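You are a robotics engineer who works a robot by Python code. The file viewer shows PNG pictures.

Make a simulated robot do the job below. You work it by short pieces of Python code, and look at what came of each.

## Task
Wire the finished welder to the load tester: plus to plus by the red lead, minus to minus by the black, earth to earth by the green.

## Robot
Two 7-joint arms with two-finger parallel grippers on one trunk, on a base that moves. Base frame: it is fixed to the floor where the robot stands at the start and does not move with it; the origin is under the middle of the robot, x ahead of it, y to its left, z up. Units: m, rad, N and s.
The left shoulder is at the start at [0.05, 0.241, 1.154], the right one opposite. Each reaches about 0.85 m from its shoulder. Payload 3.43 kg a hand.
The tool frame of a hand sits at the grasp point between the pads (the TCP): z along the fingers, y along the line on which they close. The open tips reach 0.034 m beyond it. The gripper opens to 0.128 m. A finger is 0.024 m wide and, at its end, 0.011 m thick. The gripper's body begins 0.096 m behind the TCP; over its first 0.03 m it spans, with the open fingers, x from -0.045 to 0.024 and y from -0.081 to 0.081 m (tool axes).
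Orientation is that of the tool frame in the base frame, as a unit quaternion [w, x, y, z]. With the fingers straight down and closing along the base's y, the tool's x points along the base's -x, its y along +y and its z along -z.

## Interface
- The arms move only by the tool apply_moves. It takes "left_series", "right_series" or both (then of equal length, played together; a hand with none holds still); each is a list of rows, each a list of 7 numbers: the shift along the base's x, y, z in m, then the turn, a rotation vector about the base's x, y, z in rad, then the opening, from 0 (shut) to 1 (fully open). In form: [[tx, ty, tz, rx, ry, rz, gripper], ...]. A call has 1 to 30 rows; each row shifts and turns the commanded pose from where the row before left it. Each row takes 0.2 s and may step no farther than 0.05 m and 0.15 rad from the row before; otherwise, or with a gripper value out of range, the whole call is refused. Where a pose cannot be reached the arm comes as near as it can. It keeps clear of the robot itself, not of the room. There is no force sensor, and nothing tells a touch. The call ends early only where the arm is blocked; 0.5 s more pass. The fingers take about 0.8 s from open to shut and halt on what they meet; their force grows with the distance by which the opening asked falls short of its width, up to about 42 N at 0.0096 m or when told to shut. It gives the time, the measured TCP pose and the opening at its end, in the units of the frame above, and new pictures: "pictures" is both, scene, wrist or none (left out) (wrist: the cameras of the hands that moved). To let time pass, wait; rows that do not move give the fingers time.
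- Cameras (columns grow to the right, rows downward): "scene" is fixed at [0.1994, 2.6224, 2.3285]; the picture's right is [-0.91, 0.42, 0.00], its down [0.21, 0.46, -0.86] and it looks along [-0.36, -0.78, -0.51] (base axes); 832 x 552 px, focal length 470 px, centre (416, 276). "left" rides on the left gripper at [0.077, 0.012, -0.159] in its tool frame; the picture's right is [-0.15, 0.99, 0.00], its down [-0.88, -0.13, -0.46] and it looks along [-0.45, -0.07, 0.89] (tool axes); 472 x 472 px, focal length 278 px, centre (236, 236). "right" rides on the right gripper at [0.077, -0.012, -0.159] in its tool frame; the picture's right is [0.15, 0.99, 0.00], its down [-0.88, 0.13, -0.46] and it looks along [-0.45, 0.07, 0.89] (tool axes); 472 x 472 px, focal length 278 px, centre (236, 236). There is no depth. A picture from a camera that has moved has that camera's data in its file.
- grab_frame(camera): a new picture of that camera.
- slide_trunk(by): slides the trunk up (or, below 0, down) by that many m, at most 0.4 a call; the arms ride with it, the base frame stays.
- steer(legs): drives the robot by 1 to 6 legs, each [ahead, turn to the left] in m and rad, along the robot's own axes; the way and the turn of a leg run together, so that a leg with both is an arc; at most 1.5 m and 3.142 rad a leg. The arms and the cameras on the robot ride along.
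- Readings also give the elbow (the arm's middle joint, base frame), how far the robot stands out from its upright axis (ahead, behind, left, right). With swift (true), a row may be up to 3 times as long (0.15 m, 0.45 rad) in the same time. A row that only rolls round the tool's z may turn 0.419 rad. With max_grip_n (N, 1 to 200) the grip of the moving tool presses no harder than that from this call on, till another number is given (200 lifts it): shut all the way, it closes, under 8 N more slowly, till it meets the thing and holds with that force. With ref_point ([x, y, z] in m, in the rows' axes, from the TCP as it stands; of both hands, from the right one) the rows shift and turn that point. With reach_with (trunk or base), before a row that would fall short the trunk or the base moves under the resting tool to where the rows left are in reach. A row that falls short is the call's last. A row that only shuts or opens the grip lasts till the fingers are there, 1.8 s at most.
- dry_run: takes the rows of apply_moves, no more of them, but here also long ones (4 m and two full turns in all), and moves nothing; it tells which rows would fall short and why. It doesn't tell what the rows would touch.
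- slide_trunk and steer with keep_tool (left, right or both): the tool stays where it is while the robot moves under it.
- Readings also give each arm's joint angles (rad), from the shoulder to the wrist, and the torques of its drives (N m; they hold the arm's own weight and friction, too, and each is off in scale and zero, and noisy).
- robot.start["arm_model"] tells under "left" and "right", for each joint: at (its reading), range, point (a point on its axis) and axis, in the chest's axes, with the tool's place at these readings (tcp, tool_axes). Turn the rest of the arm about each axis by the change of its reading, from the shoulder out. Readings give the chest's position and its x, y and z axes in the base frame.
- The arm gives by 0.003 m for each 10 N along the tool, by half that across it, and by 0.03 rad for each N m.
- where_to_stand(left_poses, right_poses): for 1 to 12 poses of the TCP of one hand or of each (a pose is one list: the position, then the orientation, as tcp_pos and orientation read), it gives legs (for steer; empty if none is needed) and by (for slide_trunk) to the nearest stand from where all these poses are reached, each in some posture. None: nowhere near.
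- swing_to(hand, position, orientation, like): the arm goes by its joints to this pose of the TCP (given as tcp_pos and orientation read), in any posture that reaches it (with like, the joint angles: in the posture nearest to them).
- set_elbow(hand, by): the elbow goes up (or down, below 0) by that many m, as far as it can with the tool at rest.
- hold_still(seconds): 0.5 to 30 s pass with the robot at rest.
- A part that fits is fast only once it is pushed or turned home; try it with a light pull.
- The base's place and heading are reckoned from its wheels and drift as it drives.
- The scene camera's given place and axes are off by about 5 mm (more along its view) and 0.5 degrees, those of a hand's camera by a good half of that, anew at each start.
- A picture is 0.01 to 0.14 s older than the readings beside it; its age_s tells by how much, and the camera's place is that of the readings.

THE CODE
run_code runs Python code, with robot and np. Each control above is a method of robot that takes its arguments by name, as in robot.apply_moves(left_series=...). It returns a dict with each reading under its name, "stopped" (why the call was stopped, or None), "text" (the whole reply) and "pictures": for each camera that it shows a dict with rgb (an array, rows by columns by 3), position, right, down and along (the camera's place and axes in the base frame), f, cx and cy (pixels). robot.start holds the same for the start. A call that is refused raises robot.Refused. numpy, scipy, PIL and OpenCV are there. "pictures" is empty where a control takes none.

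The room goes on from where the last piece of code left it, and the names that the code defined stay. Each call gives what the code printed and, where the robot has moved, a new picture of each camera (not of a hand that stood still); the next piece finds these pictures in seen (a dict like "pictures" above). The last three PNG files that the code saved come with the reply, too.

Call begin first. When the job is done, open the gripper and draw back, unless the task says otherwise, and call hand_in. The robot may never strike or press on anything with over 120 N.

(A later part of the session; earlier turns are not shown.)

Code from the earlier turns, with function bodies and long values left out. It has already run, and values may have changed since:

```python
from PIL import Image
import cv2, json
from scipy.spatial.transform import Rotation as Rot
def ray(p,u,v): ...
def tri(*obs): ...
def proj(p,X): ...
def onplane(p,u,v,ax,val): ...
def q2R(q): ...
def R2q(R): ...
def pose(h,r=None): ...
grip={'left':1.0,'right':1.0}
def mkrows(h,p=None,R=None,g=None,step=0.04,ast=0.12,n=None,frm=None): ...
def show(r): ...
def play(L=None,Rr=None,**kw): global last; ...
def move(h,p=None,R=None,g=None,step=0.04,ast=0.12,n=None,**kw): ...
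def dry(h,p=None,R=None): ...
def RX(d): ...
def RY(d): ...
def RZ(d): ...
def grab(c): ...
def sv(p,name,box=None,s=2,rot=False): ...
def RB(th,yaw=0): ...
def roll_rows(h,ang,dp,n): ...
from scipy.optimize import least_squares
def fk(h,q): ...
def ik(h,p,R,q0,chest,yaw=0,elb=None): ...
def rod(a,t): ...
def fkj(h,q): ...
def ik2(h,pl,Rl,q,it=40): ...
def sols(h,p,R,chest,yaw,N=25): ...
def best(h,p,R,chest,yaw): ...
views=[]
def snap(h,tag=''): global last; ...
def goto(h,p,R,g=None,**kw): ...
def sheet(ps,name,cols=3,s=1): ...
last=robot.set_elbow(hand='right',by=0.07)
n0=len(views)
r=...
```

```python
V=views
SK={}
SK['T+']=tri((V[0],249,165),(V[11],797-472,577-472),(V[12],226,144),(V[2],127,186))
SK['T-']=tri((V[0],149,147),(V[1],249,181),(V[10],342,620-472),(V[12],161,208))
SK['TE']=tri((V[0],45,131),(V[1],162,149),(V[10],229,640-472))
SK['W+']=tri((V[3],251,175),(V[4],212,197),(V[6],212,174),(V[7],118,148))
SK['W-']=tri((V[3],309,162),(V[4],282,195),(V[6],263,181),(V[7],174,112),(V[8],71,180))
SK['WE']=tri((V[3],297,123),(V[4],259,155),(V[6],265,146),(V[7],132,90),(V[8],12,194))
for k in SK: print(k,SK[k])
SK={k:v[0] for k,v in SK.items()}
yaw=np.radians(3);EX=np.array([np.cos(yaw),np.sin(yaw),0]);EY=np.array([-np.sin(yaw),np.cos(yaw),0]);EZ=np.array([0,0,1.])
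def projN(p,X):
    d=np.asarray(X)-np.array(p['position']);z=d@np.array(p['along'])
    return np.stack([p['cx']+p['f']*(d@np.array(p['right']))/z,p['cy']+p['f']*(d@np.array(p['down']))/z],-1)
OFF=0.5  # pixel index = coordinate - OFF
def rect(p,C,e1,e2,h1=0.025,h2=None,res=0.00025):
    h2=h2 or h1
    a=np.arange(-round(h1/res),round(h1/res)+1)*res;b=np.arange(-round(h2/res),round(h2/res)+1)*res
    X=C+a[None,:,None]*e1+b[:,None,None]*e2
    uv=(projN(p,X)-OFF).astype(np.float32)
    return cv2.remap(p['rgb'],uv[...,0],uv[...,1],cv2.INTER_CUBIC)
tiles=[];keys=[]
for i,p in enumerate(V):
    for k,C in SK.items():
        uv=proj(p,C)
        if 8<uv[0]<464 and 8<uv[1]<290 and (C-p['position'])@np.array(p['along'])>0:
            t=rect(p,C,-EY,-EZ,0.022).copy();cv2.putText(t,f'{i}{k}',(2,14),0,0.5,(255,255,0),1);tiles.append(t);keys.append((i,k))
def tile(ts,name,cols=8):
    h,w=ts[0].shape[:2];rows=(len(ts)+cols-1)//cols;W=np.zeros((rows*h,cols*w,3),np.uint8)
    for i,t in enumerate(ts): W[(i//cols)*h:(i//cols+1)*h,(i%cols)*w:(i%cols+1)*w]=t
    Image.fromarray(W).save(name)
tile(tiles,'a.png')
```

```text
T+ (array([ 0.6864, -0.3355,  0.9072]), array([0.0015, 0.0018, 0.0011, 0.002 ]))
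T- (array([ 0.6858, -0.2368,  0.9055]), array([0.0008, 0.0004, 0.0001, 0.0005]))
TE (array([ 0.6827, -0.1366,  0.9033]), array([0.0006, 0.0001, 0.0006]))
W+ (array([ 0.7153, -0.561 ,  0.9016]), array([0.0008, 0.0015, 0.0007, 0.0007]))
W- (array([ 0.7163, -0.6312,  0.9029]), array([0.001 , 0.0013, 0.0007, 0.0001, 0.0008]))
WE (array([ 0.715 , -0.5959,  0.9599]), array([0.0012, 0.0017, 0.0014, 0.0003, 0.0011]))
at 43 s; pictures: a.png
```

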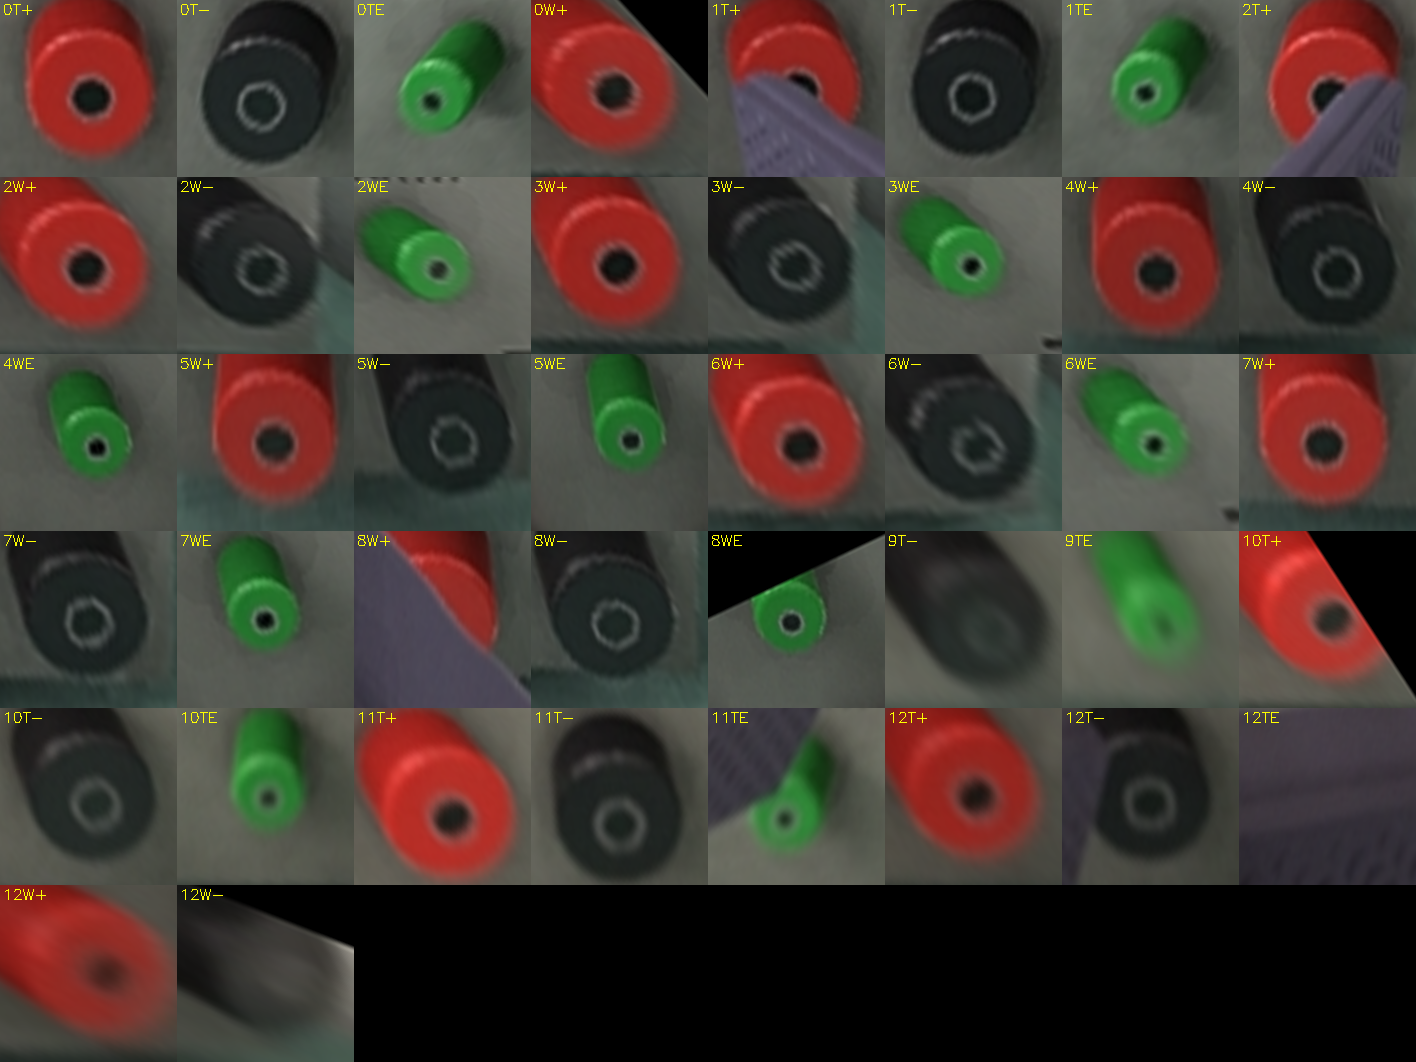

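```python
def findhole(p,k,C,srch=0.005):
    res=0.00025
    big=k[1]!='E';rh=0.0047 if big else 0.0022;rt=0.0085 if big else 0.005
    H=rt+srch
    im=rect(p,C,-EY,-EZ,H).astype(np.float32)
    n=round(rt/res);yy,xx=np.mgrid[-n:n+1,-n:n+1];rr=np.hypot(xx,yy)*res
    if k[1]=='-':
        ch=im.mean(2);T=np.exp(-((rr-0.0056)/0.001)**2)
    else:
        ch=im[...,0] if k[1]=='+' else im[...,1];T=1/(1+np.exp(-(rr-rh)/0.0005))
    m=(rr<=rt);T=(T-T[m].mean())*m
    sc=cv2.matchTemplate(ch,T.astype(np.float32),cv2.TM_CCORR)
    j,i=np.unravel_index(sc.argmax(),sc.shape);c=(sc.shape[0]-1)/2
    w=ch[j:j+2*n+1,i:i+2*n+1][m];cc=np.corrcoef(w,T[m])[0,1]
    def sub(a,b,d): return 0.5*(a-d)/(a-2*b+d)
    di=sub(*sc[j,i-1:i+2]) if 0<i<sc.shape[1]-1 else 0;dj=sub(*sc[j-1:j+2,i]) if 0<j<sc.shape[0]-1 else 0
    X=C-EY*(i+di-c)*res-EZ*(j+dj-c)*res
    return proj(p,X),cc,X
bad={(1,'T+'),(2,'T+'),(8,'W+'),(12,'TE'),(12,'W-'),(9,'T-'),(9,'TE'),(12,'W+')}
OBS=[]
for i,k in keys:
    if (i,k) in bad: continue
    uv,cc,X=findhole(V[i],k,SK[k]);OBS.append((i,k,uv));print(i,k,uv.round(2),round(cc,2),end=' | ')
KS=list(SK)
def camfix(p,he,dv=None):
    # he: shift and turn in the camera's own axes
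    Rc=np.array([p['right'],p['down'],p['along']]).T
    q=dict(p);pos=np.array(p['position'])+Rc@he[:3];Rc2=Rc@Rot.from_rotvec(he[3:6]).as_matrix()
    if dv is not None:
        Rd=Rot.from_rotvec(dv[3:]).as_matrix();pos=p['tcp']+Rd@(pos-p['tcp'])+dv[:3];Rc2=Rd@Rc2
    q['position']=pos;q['right'],q['down'],q['along']=Rc2.T
    return q
def bundle(OBS,sp=0.0004,sr=0.001,spx=0.25):
    ids=sorted({o[0] for o in OBS})
    def un(x): return x[:18].reshape(6,3),{'left':x[18:24],'right':x[24:30]},dict(zip(ids,x[30:].reshape(-1,6)))
    def f(x):
        X,he,dv=un(x);cams={i:camfix(V[i],he[V[i]['hand']],dv[i]) for i in ids}
        r=[(proj(cams[i],X[KS.index(k)])-uv)/spx for i,k,uv in OBS]
        r+=[he[h]/np.r_[[0.003]*3,[0.005]*3] for h in he]
        r+=[dv[i]/np.r_[[sp]*3,[sr]*3] for i in ids]
        return np.concatenate(r)
    x0=np.r_[np.array([SK[k] for k in KS]).ravel(),np.zeros(12+6*len(ids))]
    s=least_squares(f,x0,x_scale=0.001,loss='soft_l1',f_scale=2)
    X,he,dv=un(s.x);sd=np.sqrt(np.diag(np.linalg.inv(s.jac.T@s.jac)))
    print('cost',s.cost,'px rms',np.sqrt(np.mean(s.fun[:2*len(OBS)]**2))*spx)
    for k,a,b in zip(KS,X,sd[:18].reshape(6,3)): print(k,a,b)
    print(he,sd[18:30])
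    for i in ids: print(i,(dv[i]*1000).round(2))
    return dict(zip(KS,X)),he
print()
SK2,HE=bundle(OBS)
```

```text
0 T+ [249.07 165.23] 0.99 | 0 T- [148.93 149.41] 0.9 | 0 TE [ 44.12 132.74] 0.98 | 0 W+ [452.71 186.46] 0.99 | 1 T- [247.99 182.7 ] 0.88 | 1 TE [161.02 149.55] 0.95 | 2 W+ [341.9  176.23] 0.99 | 2 W- [397.4  176.34] 0.83 | 2 WE [400.68 132.97] 0.98 | 3 W+ [251.33 175.68] 0.99 | 3 W- [308.85 163.26] 0.8 | 3 WE [297.73 122.67] 0.95 | 4 W+ [212.65 197.03] 0.99 | 4 W- [282.51 195.68] 0.86 | 4 WE [259.48 155.25] 0.94 | 5 W+ [216.47 191.42] 0.99 | 5 W- [294.21 200.13] 0.78 | 5 WE [269.91 160.23] 0.94 | 6 W+ [212.19 175.18] 0.99 | 6 W- [263.65 181.36] 0.77 | 6 WE [264.36 147.48] 0.97 | 7 W+ [118.18 148.39] 0.99 | 7 W- [174.23 112.47] 0.82 | 7 WE [132.4  90.4] 0.94 | 8 W- [ 71.31 180.72] 0.82 | 8 WE [ 12.3  194.47] 0.93 | 10 T+ [461.08 128.89] 0.84 | 10 T- [343.57 149.1 ] 0.84 | 10 TE [229.97 168.87] 0.98 | 11 T+ [327.31 105.41] 0.97 | 11 T- [243.28 171.71] 0.29 | 11 TE [162.73 237.95] 0.91 | 12 T+ [226.65 144.67] 0.98 | 12 T- [161.95 209.49] 0.87 | 
cost 22.253486748265416 px rms 0.11779740416223765
T+ [ 0.6902 -0.3349  0.9047] [0.0019 0.0007 0.002 ]
T- [ 0.6868 -0.2345  0.9046] [0.0015 0.0007 0.0016]
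TE [ 0.6827 -0.1339  0.9044] [0.0015 0.0011 0.0017]
W+ [ 0.7183 -0.5613  0.9009] [0.0007 0.0006 0.0011]
W- [ 0.7201 -0.6333  0.9007] [0.0009 0.0007 0.0013]
WE [ 0.7192 -0.5973  0.9588] [0.0008 0.0007 0.0011]
{'left': array([-0.0049, -0.0016,  0.0017, -0.0024,  0.0056, -0.0022]), 'right': array([-0.0019, -0.0026, -0.0019, -0.0013,  0.0022,  0.0032])} [0.0014 0.0013 0.0013 0.0043 0.0042 0.0027 0.001  0.0009 0.001  0.0028 0.0027 0.0018]
0 [ 0.08 -0.01  0.32  0.12 -0.25  0.18]
1 [-0.15  0.02 -0.26 -0.27  0.2   0.17]
2 [-0.05 -0.04  0.04 -0.05 -0.01 -0.08]
3 [-0.41 -0.04 -0.48  0.28  0.31 -0.25]
4 [ 0.37  0.13  0.23  0.07 -0.25  0.06]
5 [ 0.02  0.4  -0.11  0.13 -0.03  0.15]
6 [ 0.09 -0.06  0.17 -0.19 -0.13 -0.01]
7 [-0.4  -0.34 -0.15 -0.23  0.37 -0.29]
8 [ 0.26 -0.05  0.2   0.01 -0.21 -0.04]
10 [-0.16 -0.03  0.16 -0.33 -0.05 -0.14]
11 [ 1.19 -0.34  0.45 -0.04 -0.45 -0.14]
12 [-0.42  0.38 -0.76  0.38  0.54  0.15]
at 43 s; pictures: none, as the robot has not moved
```

```python
SK=SK2
yaw=np.radians(2);EX=np.array([np.cos(yaw),np.sin(yaw),0]);EY=np.array([-np.sin(yaw),np.cos(yaw),0])
def fx(p): return camfix(p,HE[p['hand']])
OBS=[]
for i,k in keys:
    if (i,k) in bad or (i,k)==(10,'T+'): continue
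    uv,cc,X=findhole(fx(V[i]),k,SK[k],0.003)
    if cc>0.7: OBS.append((i,k,uv))
    else: print('drop',i,k,cc)
SK,HE=bundle(OBS)
X0=np.array([1.,0,0]);Y0=np.array([0,1.,0])
def gridtile(p,C,e1,e2,h1,h2,res=0.00025,lab=''):
    t=rect(p,C,e1,e2,h1,h2,res).copy();H,W=t.shape[:2]
    for m in np.arange(-20,21):
        x=int(round((W-1)/2+m*0.01/res));y=int(round((H-1)/2+m*0.01/res))
        if 0<=x<W: cv2.line(t,(x,0),(x,8 if m else 20),(255,255,0),1);cv2.line(t,(x,H-1),(x,H-9 if m else H-21),(255,255,0),1)
        if 0<=y<H: cv2.line(t,(0,y),(8 if m else 20,y),(255,255,0),1);cv2.line(t,(W-1,y),(W-9 if m else W-21,y),(255,255,0),1)
    cv2.putText(t,lab,(12,28),0,0.5,(255,255,255),1)
    return t
print('red tip',tri((fx(V[7]),254,217),(fx(V[8]),226,221),(fx(V[6]),276,299)))
print('blk tip',tri((fx(V[7]),252,171),(fx(V[8]),189,179),(fx(V[6]),290,261),(fx(V[4]),328,295)))
print('table corner',onplane(fx(V[8]),360,178,2,0.84))
tile([gridtile(fx(V[i]),np.array([0.60,-0.62,0.852]),-Y0,-X0,0.08,0.06,lab=str(i)) for i in (7,8,6,4)],'a.png',2)
```

```text
cost 19.480037177441798 px rms 0.06766897826551602
T+ [ 0.6891 -0.3348  0.9061] [0.002  0.0007 0.0021]
T- [ 0.6864 -0.2348  0.9049] [0.0016 0.0007 0.0017]
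TE [ 0.6827 -0.1343  0.9047] [0.0016 0.0012 0.0018]
W+ [ 0.7183 -0.5614  0.9008] [0.0007 0.0006 0.0011]
W- [ 0.7201 -0.6333  0.9007] [0.0008 0.0007 0.0013]
WE [ 0.7192 -0.5974  0.9588] [0.0008 0.0007 0.0011]
{'left': array([-0.0034, -0.0013,  0.0014, -0.0007,  0.0012, -0.0023]), 'right': array([-0.002 , -0.0026, -0.0017, -0.0012,  0.0027,  0.0037])} [0.0015 0.0013 0.0013 0.0042 0.0042 0.0026 0.001  0.0009 0.001  0.0028 0.0027 0.0018]
0 [ 0.15  0.04  0.33  0.06 -0.28  0.21]
1 [-0.13 -0.06 -0.26 -0.22  0.2   0.04]
2 [-0.03 -0.03  0.05 -0.05 -0.02 -0.05]
3 [-0.41 -0.04 -0.47  0.27  0.31 -0.25]
4 [ 0.36  0.1   0.22  0.06 -0.24  0.04]
5 [ 0.01  0.35 -0.1   0.11 -0.02  0.13]
6 [ 0.08 -0.03  0.14 -0.16 -0.09 -0.  ]
7 [-0.37 -0.31 -0.15 -0.2   0.35 -0.27]
8 [ 0.29 -0.02  0.21  0.01 -0.23 -0.01]
10 [-0.16  0.06 -0.07 -0.01  0.08  0.04]
11 [ 1.45 -0.39  0.95 -0.19 -0.59 -0.21]
12 [-0.68  0.33 -0.73  0.3   0.6   0.05]
red tip (array([ 0.5781, -0.6378,  0.8664]), array([0.0021, 0.0003, 0.0018]))
blk tip (array([ 0.625 , -0.6744,  0.8648]), array([0.0018, 0.0008, 0.0008, 0.0017]))
table corner [ 0.4268 -0.7368  0.84  ]
at 43 s; pictures: a.png
```

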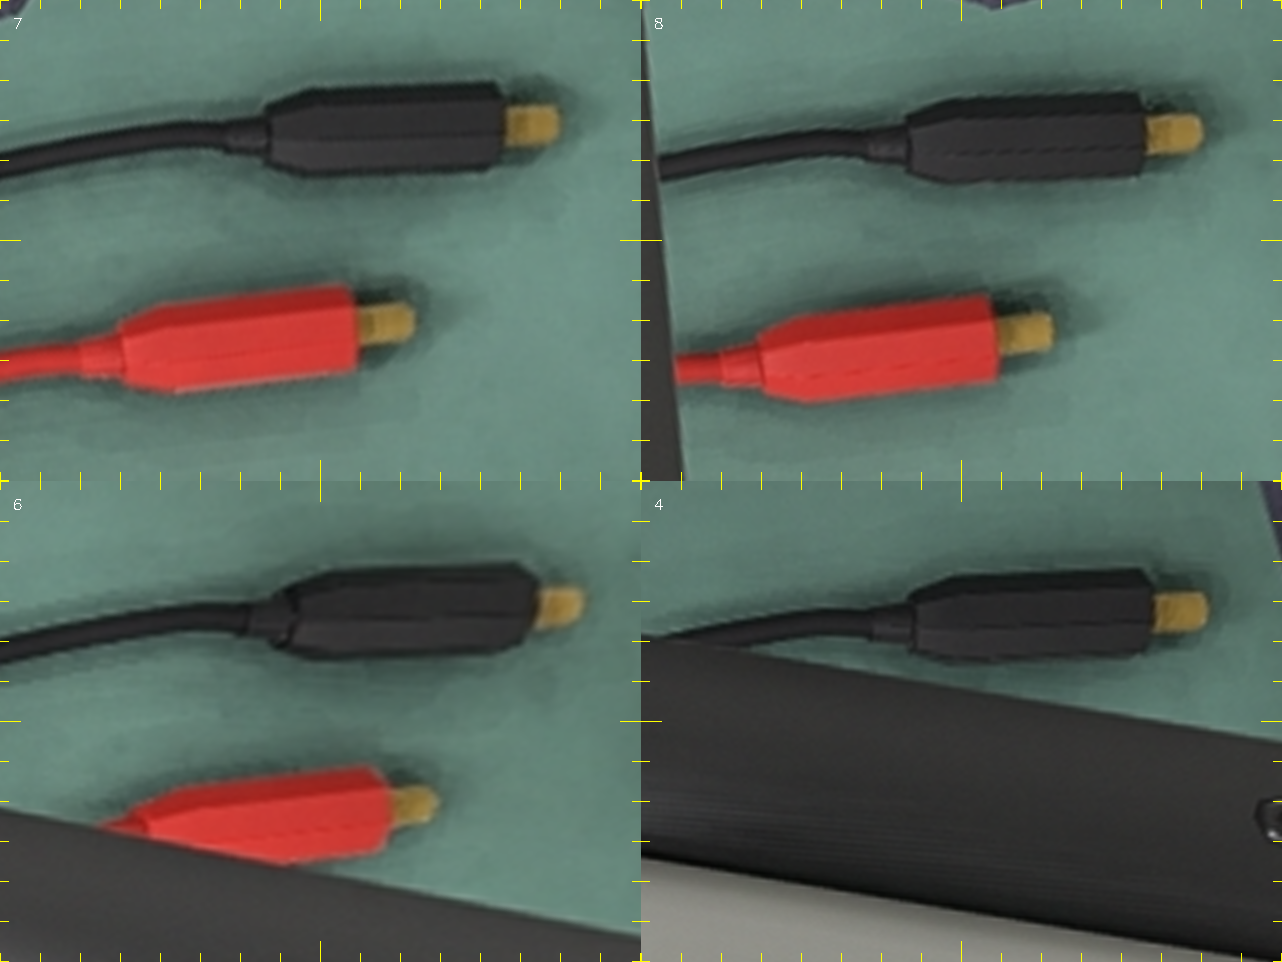

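```python
def brass(im):
    f=im.astype(np.float32);R,G,B=f[...,0],f[...,1],f[...,2]
    return np.clip(np.minimum((R-B-20)/30,(G-B-10)/20),0,1)*(R>G)*(G>0.6*R)
def pincent(p,C,h=0.016):
    # centroid of the brass near C, on a plane that faces the camera
    d=C-np.array(p['position']);d/=np.linalg.norm(d);e1=np.array(p['right']);e1=e1-d*(e1@d);e1/=np.linalg.norm(e1);e2=np.cross(d,e1)
    im=rect(p,C,e1,e2,h);w=brass(im);n=(im.shape[0]-1)/2;yy,xx=np.mgrid[:im.shape[0],:im.shape[1]]
    X=C+e1*((w*xx).sum()/w.sum()-n)*0.00025+e2*((w*yy).sum()/w.sum()-n)*0.00025
    return proj(p,X)
for nm,C,ids in [('red',[0.578,-0.633,0.862],(6,7,8)),('blk',[0.626,-0.67,0.862],(4,5,6,7,8))]:
    print(nm,tri(*[(fx(V[i]),*pincent(fx(V[i]),np.array(C))) for i in ids]))
for z in (0.845,0.85,0.855): print(z,onplane(fx(V[8]),360,178,2,z),onplane(fx(V[2]),202,205,2,z))
tile([gridtile(fx(V[i]),np.array([0.575,-0.60,0.861]),-Y0,-X0,0.06,0.025,res=0.000125,lab=str(i)) for i in (7,8)],'a.png',1)
sv(V[12],'b.png',(370,30,470,130),9)
```

```text
red (array([ 0.5769, -0.6316,  0.868 ]), array([0.0003, 0.0003, 0.0001]))
blk (array([ 0.6244, -0.6676,  0.8662]), array([0.0007, 0.0006, 0.0004, 0.0007, 0.0003]))
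0.845 [ 0.4293 -0.7339  0.845 ] [ 0.7236 -0.4051  0.845 ]
0.85 [ 0.4318 -0.7309  0.85  ] [ 0.7193 -0.4048  0.85  ]
0.855 [ 0.4343 -0.728   0.855 ] [ 0.715  -0.4045  0.855 ]
at 43 s; pictures: a.png, b.png
```

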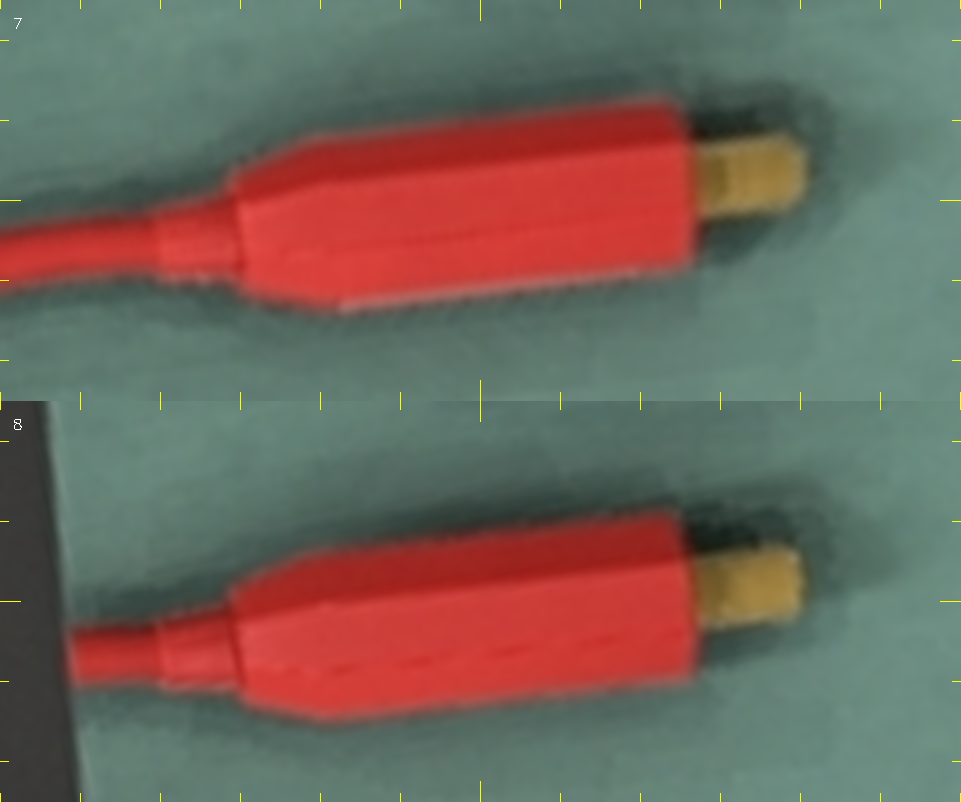

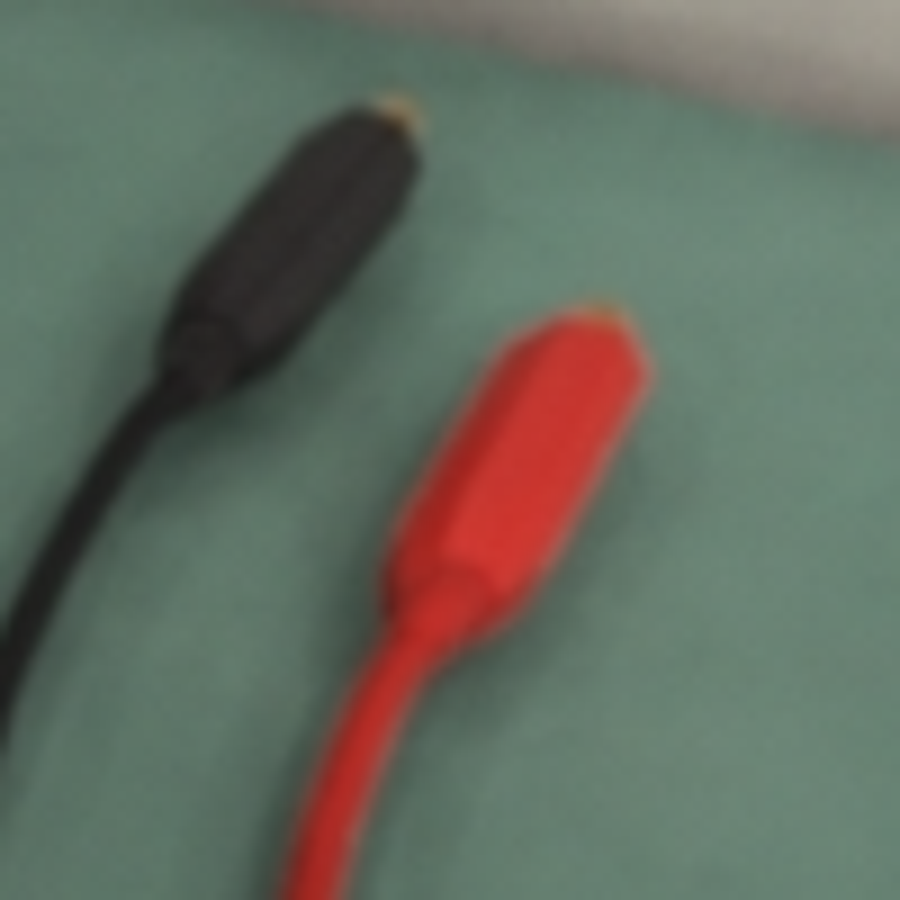

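```python
def fromtile(i,u,v,C=np.array([0.60,-0.62,0.852])):
    X=C-Y0*(u-320)*0.00025-X0*(v-240)*0.00025;p=fx(V[i]);return (p,*proj(p,X))
print('boot',tri(fromtile(7,222,135),fromtile(8,227,146),fromtile(6,248,139),fromtile(4,227,144)))
print('tip',tri(fromtile(7,559,124),fromtile(8,561,132),fromtile(6,584,124),fromtile(4,567,129)))
for i in (4,6,7,8): print(fx(V[i])['position'])
r=goto('right',[0.60,-0.56,0.97],RB(40,-40));views.append(snap('right'))
r=goto('right',[0.60,-0.50,0.95],RB(40,2));views.append(snap('right'))
print(dry('left',[0.56,-0.30,0.95],RB(80,-70)))
r=goto('left',[0.56,-0.30,0.95],RB(80,-70));show(r);print(r['text'][:300]);views.append(snap('left'))
sv(V[-1],'a.png',(0,0,472,330),3)
```

```text
boot (array([ 0.6213, -0.5941,  0.8659]), array([0.0014, 0.0008, 0.0004, 0.0007]))
tip (array([ 0.6247, -0.6744,  0.8658]), array([0.0007, 0.0001, 0.0002, 0.0007]))
[ 0.5571 -0.5435  1.1281]
[ 0.5337 -0.4356  1.1439]
[ 0.5393 -0.5415  1.173 ]
[ 0.5793 -0.5576  1.1445]
ELBOW NEAR WALL [0.1997, -0.6553, 1.2137]
every row is in reach
left [ 0.5587 -0.3011  0.9498] z [ 0.34  -0.924 -0.174] x [ 0.055 -0.165  0.985] op 0.1278 J [0.998, 0.654, -1.388, 1.833, -2.88, 0.182, 0.841] elb [0.3987, 0.2052, 1.0172]
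right [ 0.599  -0.5009  0.95  ] z [ 0.649  0.026 -0.76 ] x [0.76  0.024 0.649] op 0.1282 J [1.927, 0.878, -2.119, 1.785, -1.957, 0.724, 0.897] elb [0.1992, -0.653, 1.2177]
stopped None t 47.9 base [0.0523, -0.1468, -0.208] chest [0.0503, -0.1436, 1.1535]
time: 47.9
left_tcp_pos: [0.5587, -0.3011, 0.9498]
left_orientation: [0.366, 0.627, -0.44, 0.528]
left_opening: 0.1278
left_joint angles: [0.998, 0.654, -1.388, 1.833, -2.88, 0.182, 0.841]
left_joint torques: [11.58, 1.08, 6.44, 3.53, -0.22, -0.62, 0.05]
left_elbow: [0.3987, 0.2052, 1.0172]
right_tc
at 48 s; pictures: scene, right, left, a.png
```

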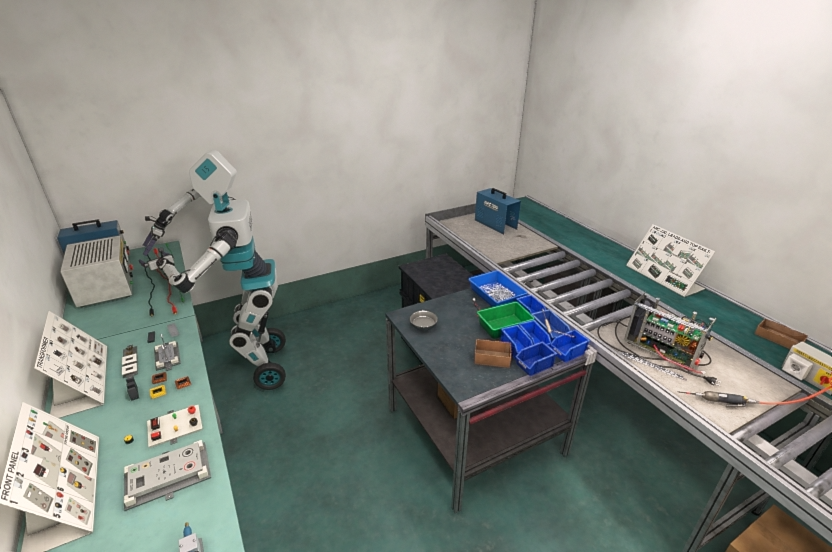

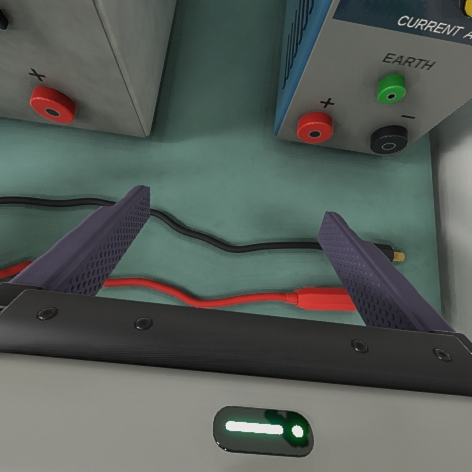

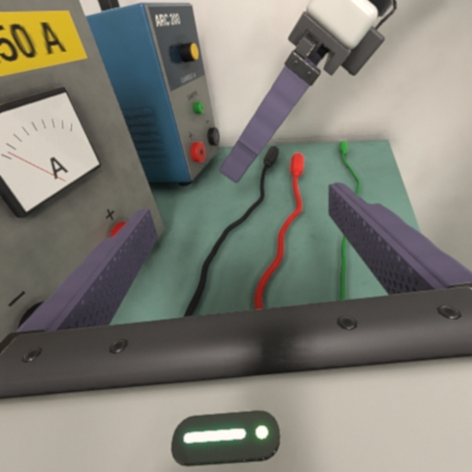

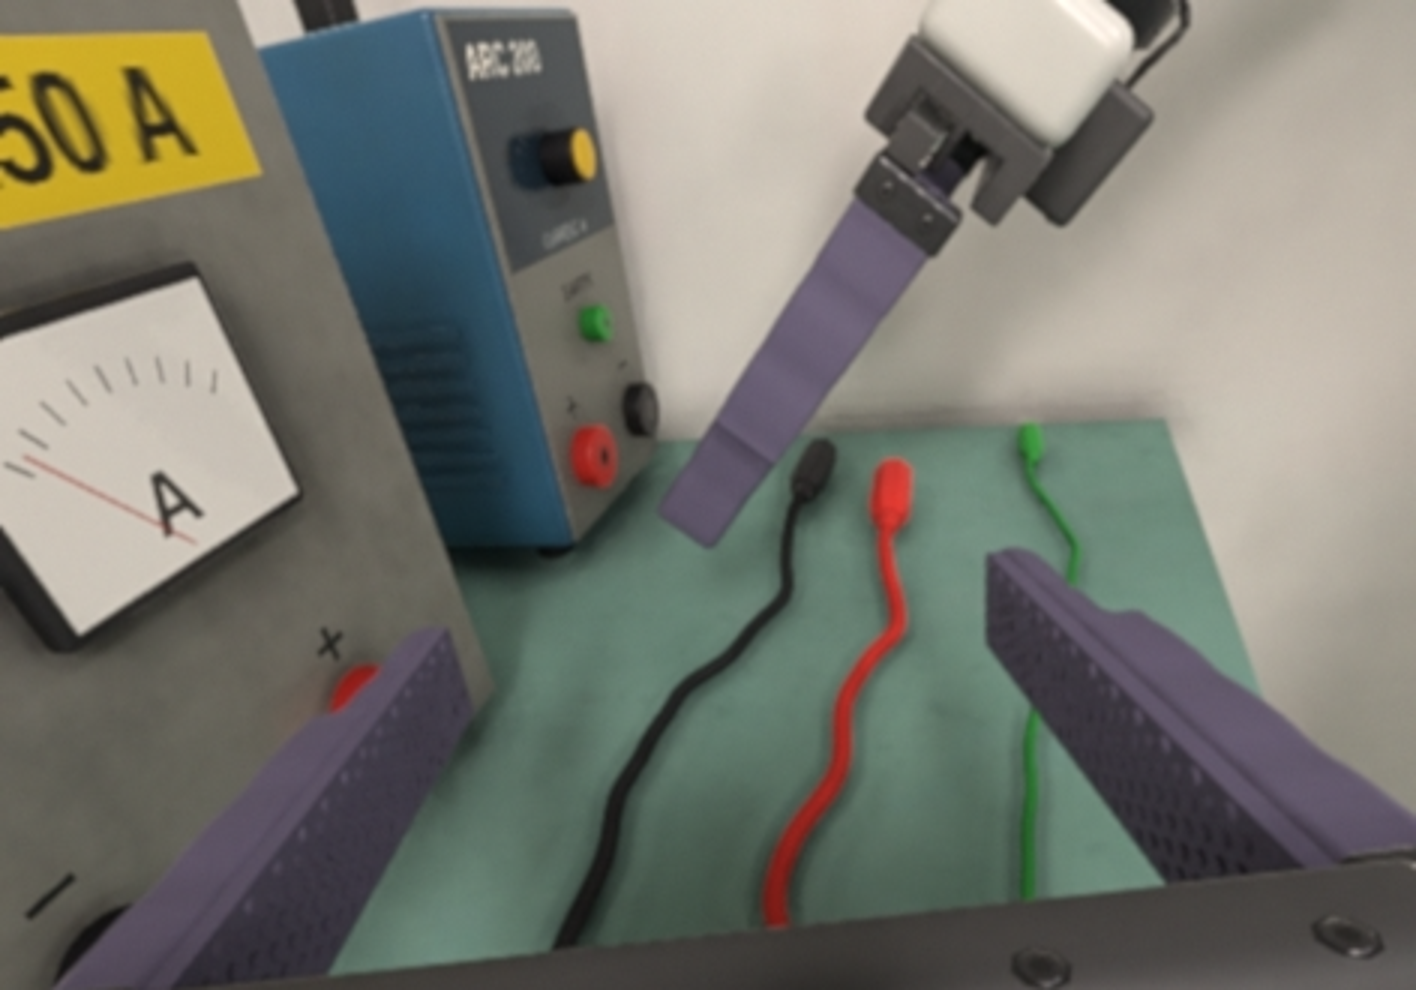

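```python
pl=fx(V[-1])
print('corner',tri((pl,1167/3,420/3),(fx(V[8]),360.5,178)))
p,R=pose('right');M=R.as_matrix()
def toolplane(cam,u,v,p,M,ax,val):
    o,d=ray(cam,u,v);o=M.T@(o-p);d=M.T@d;return o+d*(val-o[ax])/d[ax]
print(M[:,1])
for uv in [(658,516),(712,549),(862,197),(930,258),(716,423),(773,463)]:
    print(toolplane(pl,uv[0]/3,uv[1]/3,p,M,1,-0.072))
sv(V[-2],'a.png',(110,170,180,240),12);sv(V[-2],'b.png',(300,195,370,265),12)
pr=fx(V[-2])
for x in (-0.012,0.012):
    for y in (-0.064,0.064): print(x,y,proj(pr,p+M@np.array([x,y,0.034])),proj(V[-2],p+M@np.array([x,y,0.034])))
```

```text
corner (array([ 0.4289, -0.7333,  0.8465]), array([0.0004, 0.0004]))
[ 0.0356 -0.9994 -0.0039]
[ 0.0116 -0.072   0.0358]
[-0.0111 -0.072   0.0338]
[ 0.0126 -0.072  -0.0834]
[-0.0117 -0.072  -0.0825]
[ 0.0123 -0.072  -0.0065]
[-0.0104 -0.072  -0.0072]
-0.012 -0.064 [151.3657 218.0224] [148.8584 214.423 ]
-0.012 0.064 [315.5072 239.466 ] [314.336  236.7863]
0.012 -0.064 [151.6116 187.6117] [149.0452 183.5837]
0.012 0.064 [324.3173 211.476 ] [323.2248 208.4004]
at 48 s; pictures: a.png, b.png
```

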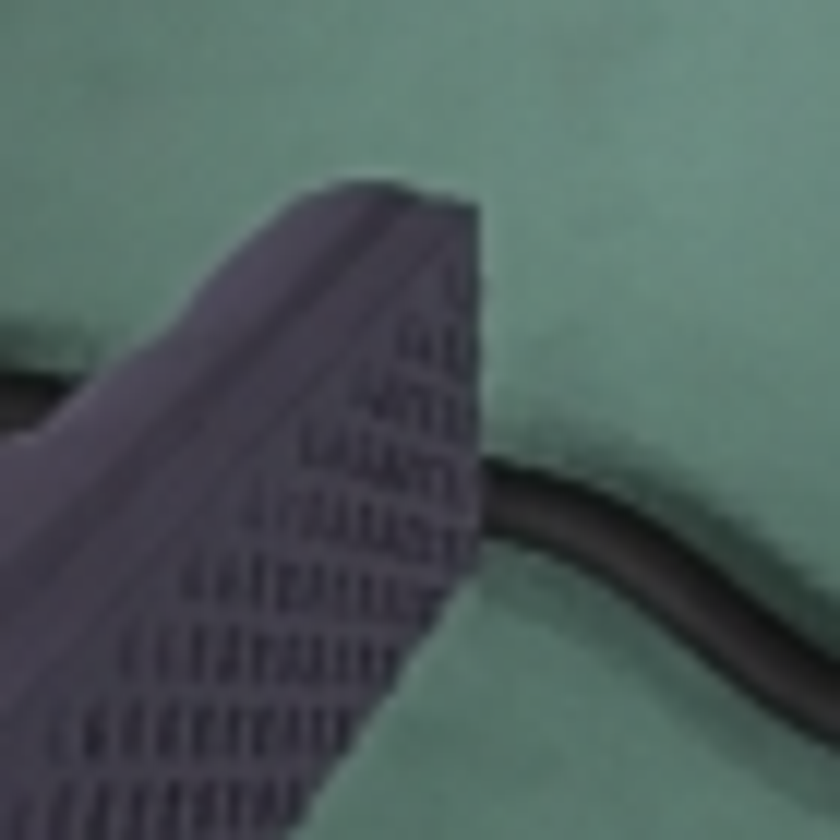

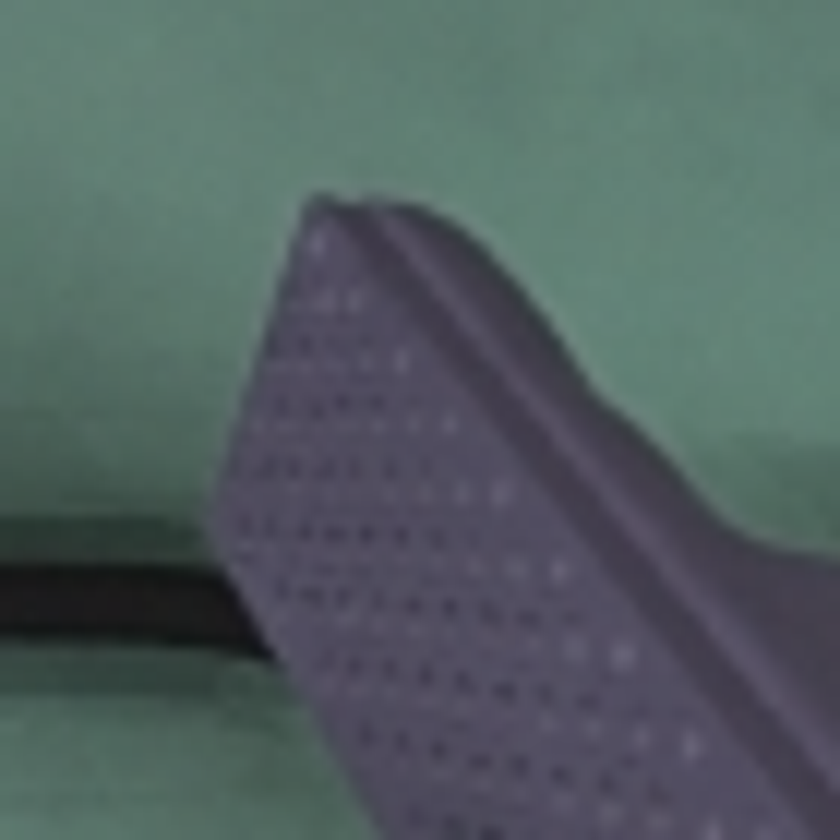

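```python
tiles=[]
def addobs(i,ks,srch=0.004,show_=True):
    for k in ks:
        uv,cc,X=findhole(fx(V[i]),k,SK[k],srch);print(i,k,uv.round(2),round(cc,2),((X-SK[k])*1000).round(1))
        if cc>0.7: OBS.append((i,k,uv))
        t=rect(fx(V[i]),SK[k],-EY,-EZ,0.022).copy();cv2.putText(t,f'{i}{k}',(2,14),0,0.5,(255,255,0),1);tiles.append(t)
addobs(13,['W+','W-','WE']);addobs(14,['W+','W-','WE','T+']);addobs(15,['W+','WE'],0.008)
tile(tiles,'a.png',5)
sv(V[13],'b.png',(0,0,472,330),2.5)
pl=fx(V[15])
print(proj(pl,SK['W+'])*3,proj(pl,SK['WE'])*3,proj(pl,[0.6213,-0.5941,0.866])*3,proj(pl,[0.6213,-0.5941,0.857])*3)
```

```text
13 W+ [162.01 147.67] 0.99 [ 0.  -1.   0.6]
13 W- [224.7  112.57] 0.82 [ 0.  -1.   0.7]
13 WE [190.35  85.18] 0.94 [ 0.  -0.9  0.5]
14 W+ [315.25 134.19] 0.99 [ 0.  -0.2  0.2]
14 W- [389.09 146.59] 0.87 [ 0.  -0.2  0. ]
14 WE [391.92  96.52] 0.95 [ 0.  -0.1  0.2]
14 T+ [ 52.72 111.82] 0.99 [ 0.  -0.2  0.3]
15 W+ [201.54 152.15] 0.91 [ 0.  -0.4 -1. ]
15 WE [202.28 107.65] 0.73 [ 0.  -1.  -1.1]
[603.9148 455.0133] [605.6609 321.2873] [800.3046 489.3179] [801.6281 504.5862]
at 48 s; pictures: a.png, b.png
```

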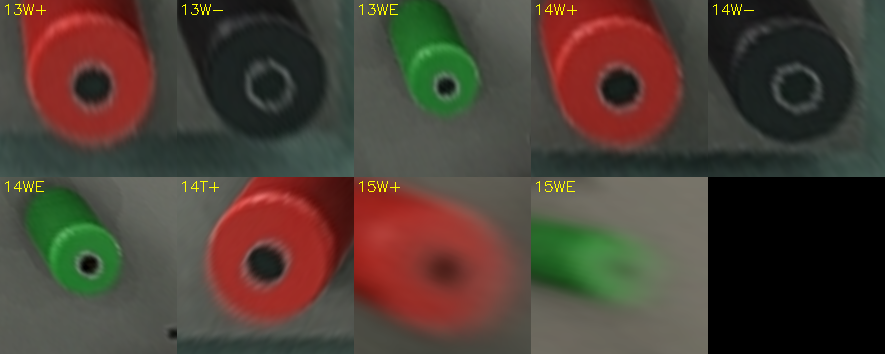

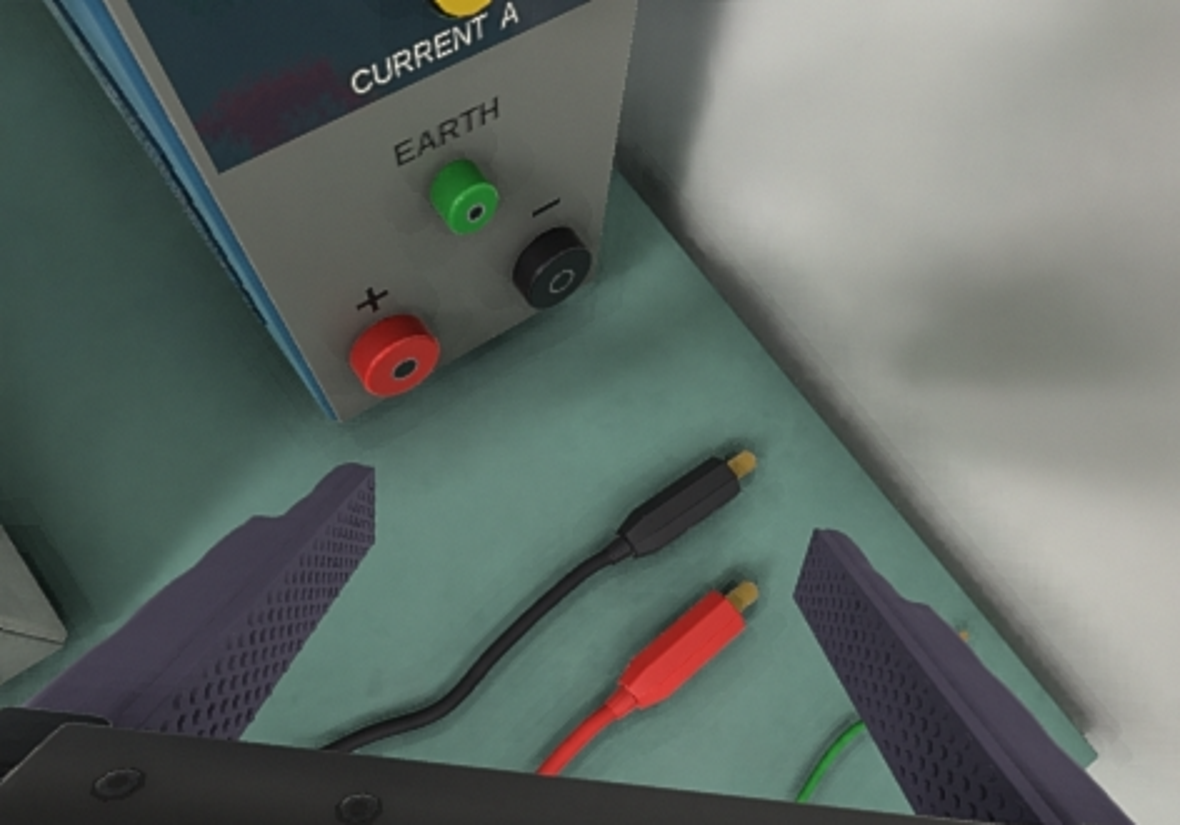

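```python
SK,HE=bundle(OBS)
def err(h,p,R):
    a,B=pose(h);return (np.array(p)-a),(R*B.inv()).as_rotvec()
def fine(h,p,R,tol=0.0006,atol=0.006,it=3,**kw):
    for k in range(it):
        e,a=err(h,p,R)
        if np.linalg.norm(e)<tol and np.linalg.norm(a)<atol: break
        goto(h,p,R,**kw)
    e,a=err(h,p,R);print(h,'err mm',(e*1000).round(1),'deg',np.degrees(a).round(2),'J',last[h+'_joint angles'],'elb',last[h+'_elbow'])
goto('left',[0.52,-0.16,0.96],RB(75,-65))
G=np.array([0.5713,-0.5796,0.8855]);RG=RB(40,-83.7)
goto('right',[0.58,-0.56,0.97],RB(40,-50),g=0.32)
goto('right',G+[0,0,0.035],RG);fine('right',G+[0,0,0.035],RG);show(last)
pr=snap('right');views.append(pr)
def overlay(p,name,segs,box,s=4):
    im=cv2.resize(p['rgb'][box[1]:box[3],box[0]:box[2]],None,fx=s,fy=s,interpolation=cv2.INTER_CUBIC)
    for pts,col in segs:
        uv=(projN(p,np.array(pts).reshape(-1,3))-np.array(box[:2]))*s-0.5
        if len(uv)==1: cv2.circle(im,tuple(np.round(uv[0]*16).astype(int).tolist()),40,col,1,cv2.LINE_AA,4)
        else: cv2.polylines(im,[np.round(uv*16).astype(np.int32)],False,col,1,cv2.LINE_AA,4)
    if name: Image.fromarray(im).save(name)
    return im
M=RG.as_matrix();d=RZ(-83.7).apply([1,0,0]);n=RZ(-83.7).apply([0,1,0])
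tile([gridtile(fx(pr),np.r_[G[:2],0.86]+d*0.03,d,-n,0.06,0.035,res=0.000125)],'a.png',1)
```

```text
cost 22.233847737635273 px rms 0.06660976348840689
T+ [ 0.6891 -0.3348  0.9057] [0.0007 0.0006 0.001 ]
T- [ 0.6866 -0.2348  0.9044] [0.0009 0.0006 0.0011]
TE [ 0.6829 -0.1342  0.9041] [0.0013 0.0009 0.0014]
W+ [ 0.7184 -0.5616  0.9003] [0.0006 0.0005 0.0009]
W- [ 0.7201 -0.6335  0.9003] [0.0008 0.0006 0.0011]
WE [ 0.7192 -0.5975  0.9583] [0.0007 0.0006 0.001 ]
{'left': array([-0.0032, -0.0009,  0.0017,  0.001 ,  0.0001, -0.0024]), 'right': array([-0.0022, -0.0025, -0.0013, -0.0015,  0.0031,  0.004 ])} [0.0014 0.0011 0.0012 0.0032 0.0032 0.0022 0.0008 0.0008 0.0009 0.0025 0.0022 0.0017]
0 [ 0.18  0.04  0.39  0.08 -0.31  0.18]
1 [-0.12 -0.07 -0.25 -0.22  0.19  0.04]
2 [-0.06 -0.08  0.08 -0.09 -0.04 -0.12]
3 [-0.45 -0.11 -0.43  0.23  0.3  -0.3 ]
4 [ 0.34 -0.02  0.25  0.01 -0.25 -0.02]
5 [ 0.05  0.2  -0.06  0.08 -0.05  0.08]
6 [ 0.11 -0.    0.14 -0.14 -0.1   0.03]
7 [-0.31 -0.45 -0.09 -0.27  0.27 -0.37]
8 [ 0.3  -0.17  0.26 -0.06 -0.28 -0.15]
10 [-0.17  0.08 -0.08  0.    0.09  0.03]
11 [ 1.36 -0.44  0.85 -0.2  -0.57 -0.24]
12 [-0.78  0.35 -0.84  0.35  0.65  0.01]
13 [-0.09  0.74 -0.25  0.31  0.2   0.34]
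14 [ 0.02  0.05 -0.03  0.02 -0.03  0.08]
15 [ 0.04  0.    0.08 -0.16 -0.05  0.09]
ELBOW NEAR WALL [0.2015, -0.6558, 1.2195]
right err mm [ 0.6 -1.  -1.2] deg [-0.07 -0.16 -0.29] J [1.754, 0.445, -2.059, 1.306, -1.906, 1.58, 2.128] elb [0.3063, -0.5639, 1.1951]
left [ 0.5196 -0.1586  0.9611] z [ 0.404 -0.878 -0.256] x [ 0.111 -0.231  0.967] op 0.1278 J [0.714, 1.121, -1.112, 2.217, -2.464, 0.222, 0.44] elb [0.3082, 0.3272, 1.0462]
right [ 0.5707 -0.5786  0.9217] z [ 0.072 -0.638 -0.767] x [ 0.09  -0.762  0.642] op 0.0412 J [1.754, 0.445, -2.059, 1.306, -1.906, 1.58, 2.128] elb [0.3063, -0.5639, 1.1951]
stopped None t 54.2 base [0.0522, -0.1468, -0.208] chest [0.051, -0.1435, 1.155]
at 54 s; pictures: scene, right, left, a.png
```

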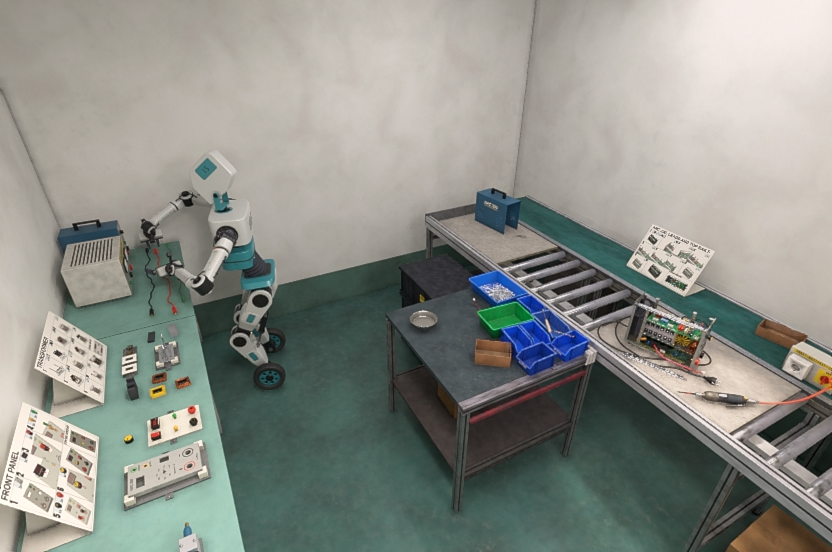

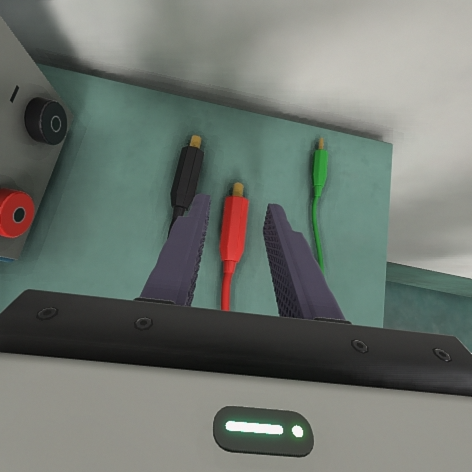

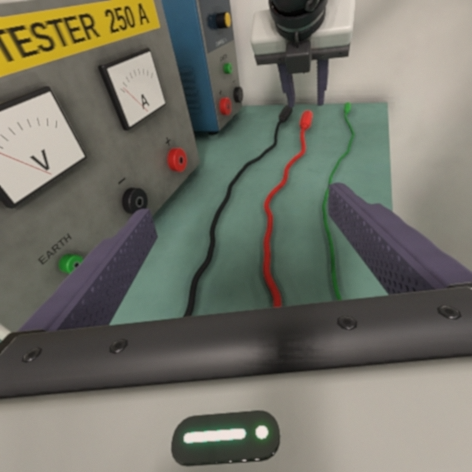

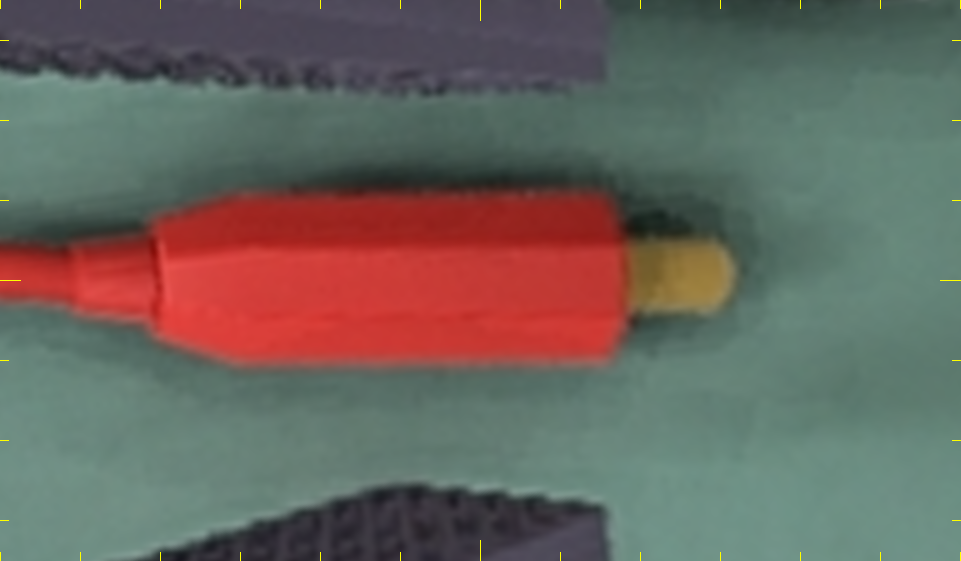

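```python
def nudge(h,dp,rv=(0,0,0),n=1,hold=0,g=None,**kw):
    g=grip[h] if g is None else g
    rows=[[*map(float,np.array(dp)/n),*map(float,np.array(rv)/n),float(g)] for _ in range(n)]+[[0,0,0,0,0,0,float(g)]]*hold
    return play(L=rows,**kw) if h=='left' else play(Rr=rows,**kw)
p0,R0=pose('right')
for dp in [(0,0,0),(0,0,0),(0,0,-0.001),(0,0,-0.001),(0,0,0),(0,0,0.001),(0,0,0.001),(0.001,0,0),(0.001,0,0),(-0.001,0,0),(-0.001,0,0),(0,0.001,0),(0,-0.001,0)]:
    r=nudge('right',dp);a,B=pose('right');print(dp,((a-p0)*1000).round(1),np.degrees((B*R0.inv()).as_rotvec()).round(2),r['time'])
last=robot.hold_still(seconds=1);a,B=pose('right');print(((a-p0)*1000).round(1))
```

```text
(0, 0, 0) [ 0.   0.  -0.1] [0. 0. 0.] 54.5
(0, 0, 0) [-0.1  0.  -0.2] [0. 0. 0.] 54.8
(0, 0, -0.001) [ 1.  -0.4 -1.2] [0. 0. 0.] 55.3
(0, 0, -0.001) [-0.6  0.7 -1.6] [0. 0. 0.] 55.8
(0, 0, 0) [-0.6  0.7 -1.6] [0. 0. 0.] 56.1
(0, 0, 0.001) [-0.5 -0.7 -1.2] [0. 0. 0.] 56.6
(0, 0, 0.001) [ 0.7 -1.7 -0.2] [0. 0. 0.] 57.1
(0.001, 0, 0) [ 1.2 -0.1 -0.2] [-0.18 -0.04 -0.07] 57.9
(0.001, 0, 0) [1.1 1.8 0.2] [0. 0. 0.] 58.3
(-0.001, 0, 0) [1.  1.8 0.2] [-0.11  0.04 -0.1 ] 58.6
(-0.001, 0, 0) [ 0.4  1.1 -0.5] [-0.15 -0.01 -0.  ] 59.2
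(0, 0.001, 0) [0.  1.3 0.8] [-0.11  0.04 -0.1 ] 59.7
(0, -0.001, 0) [-0.3  0.1  0. ] [0. 0. 0.] 60.2
[-0.5  0.  -0.2]
at 61 s; pictures: scene
```

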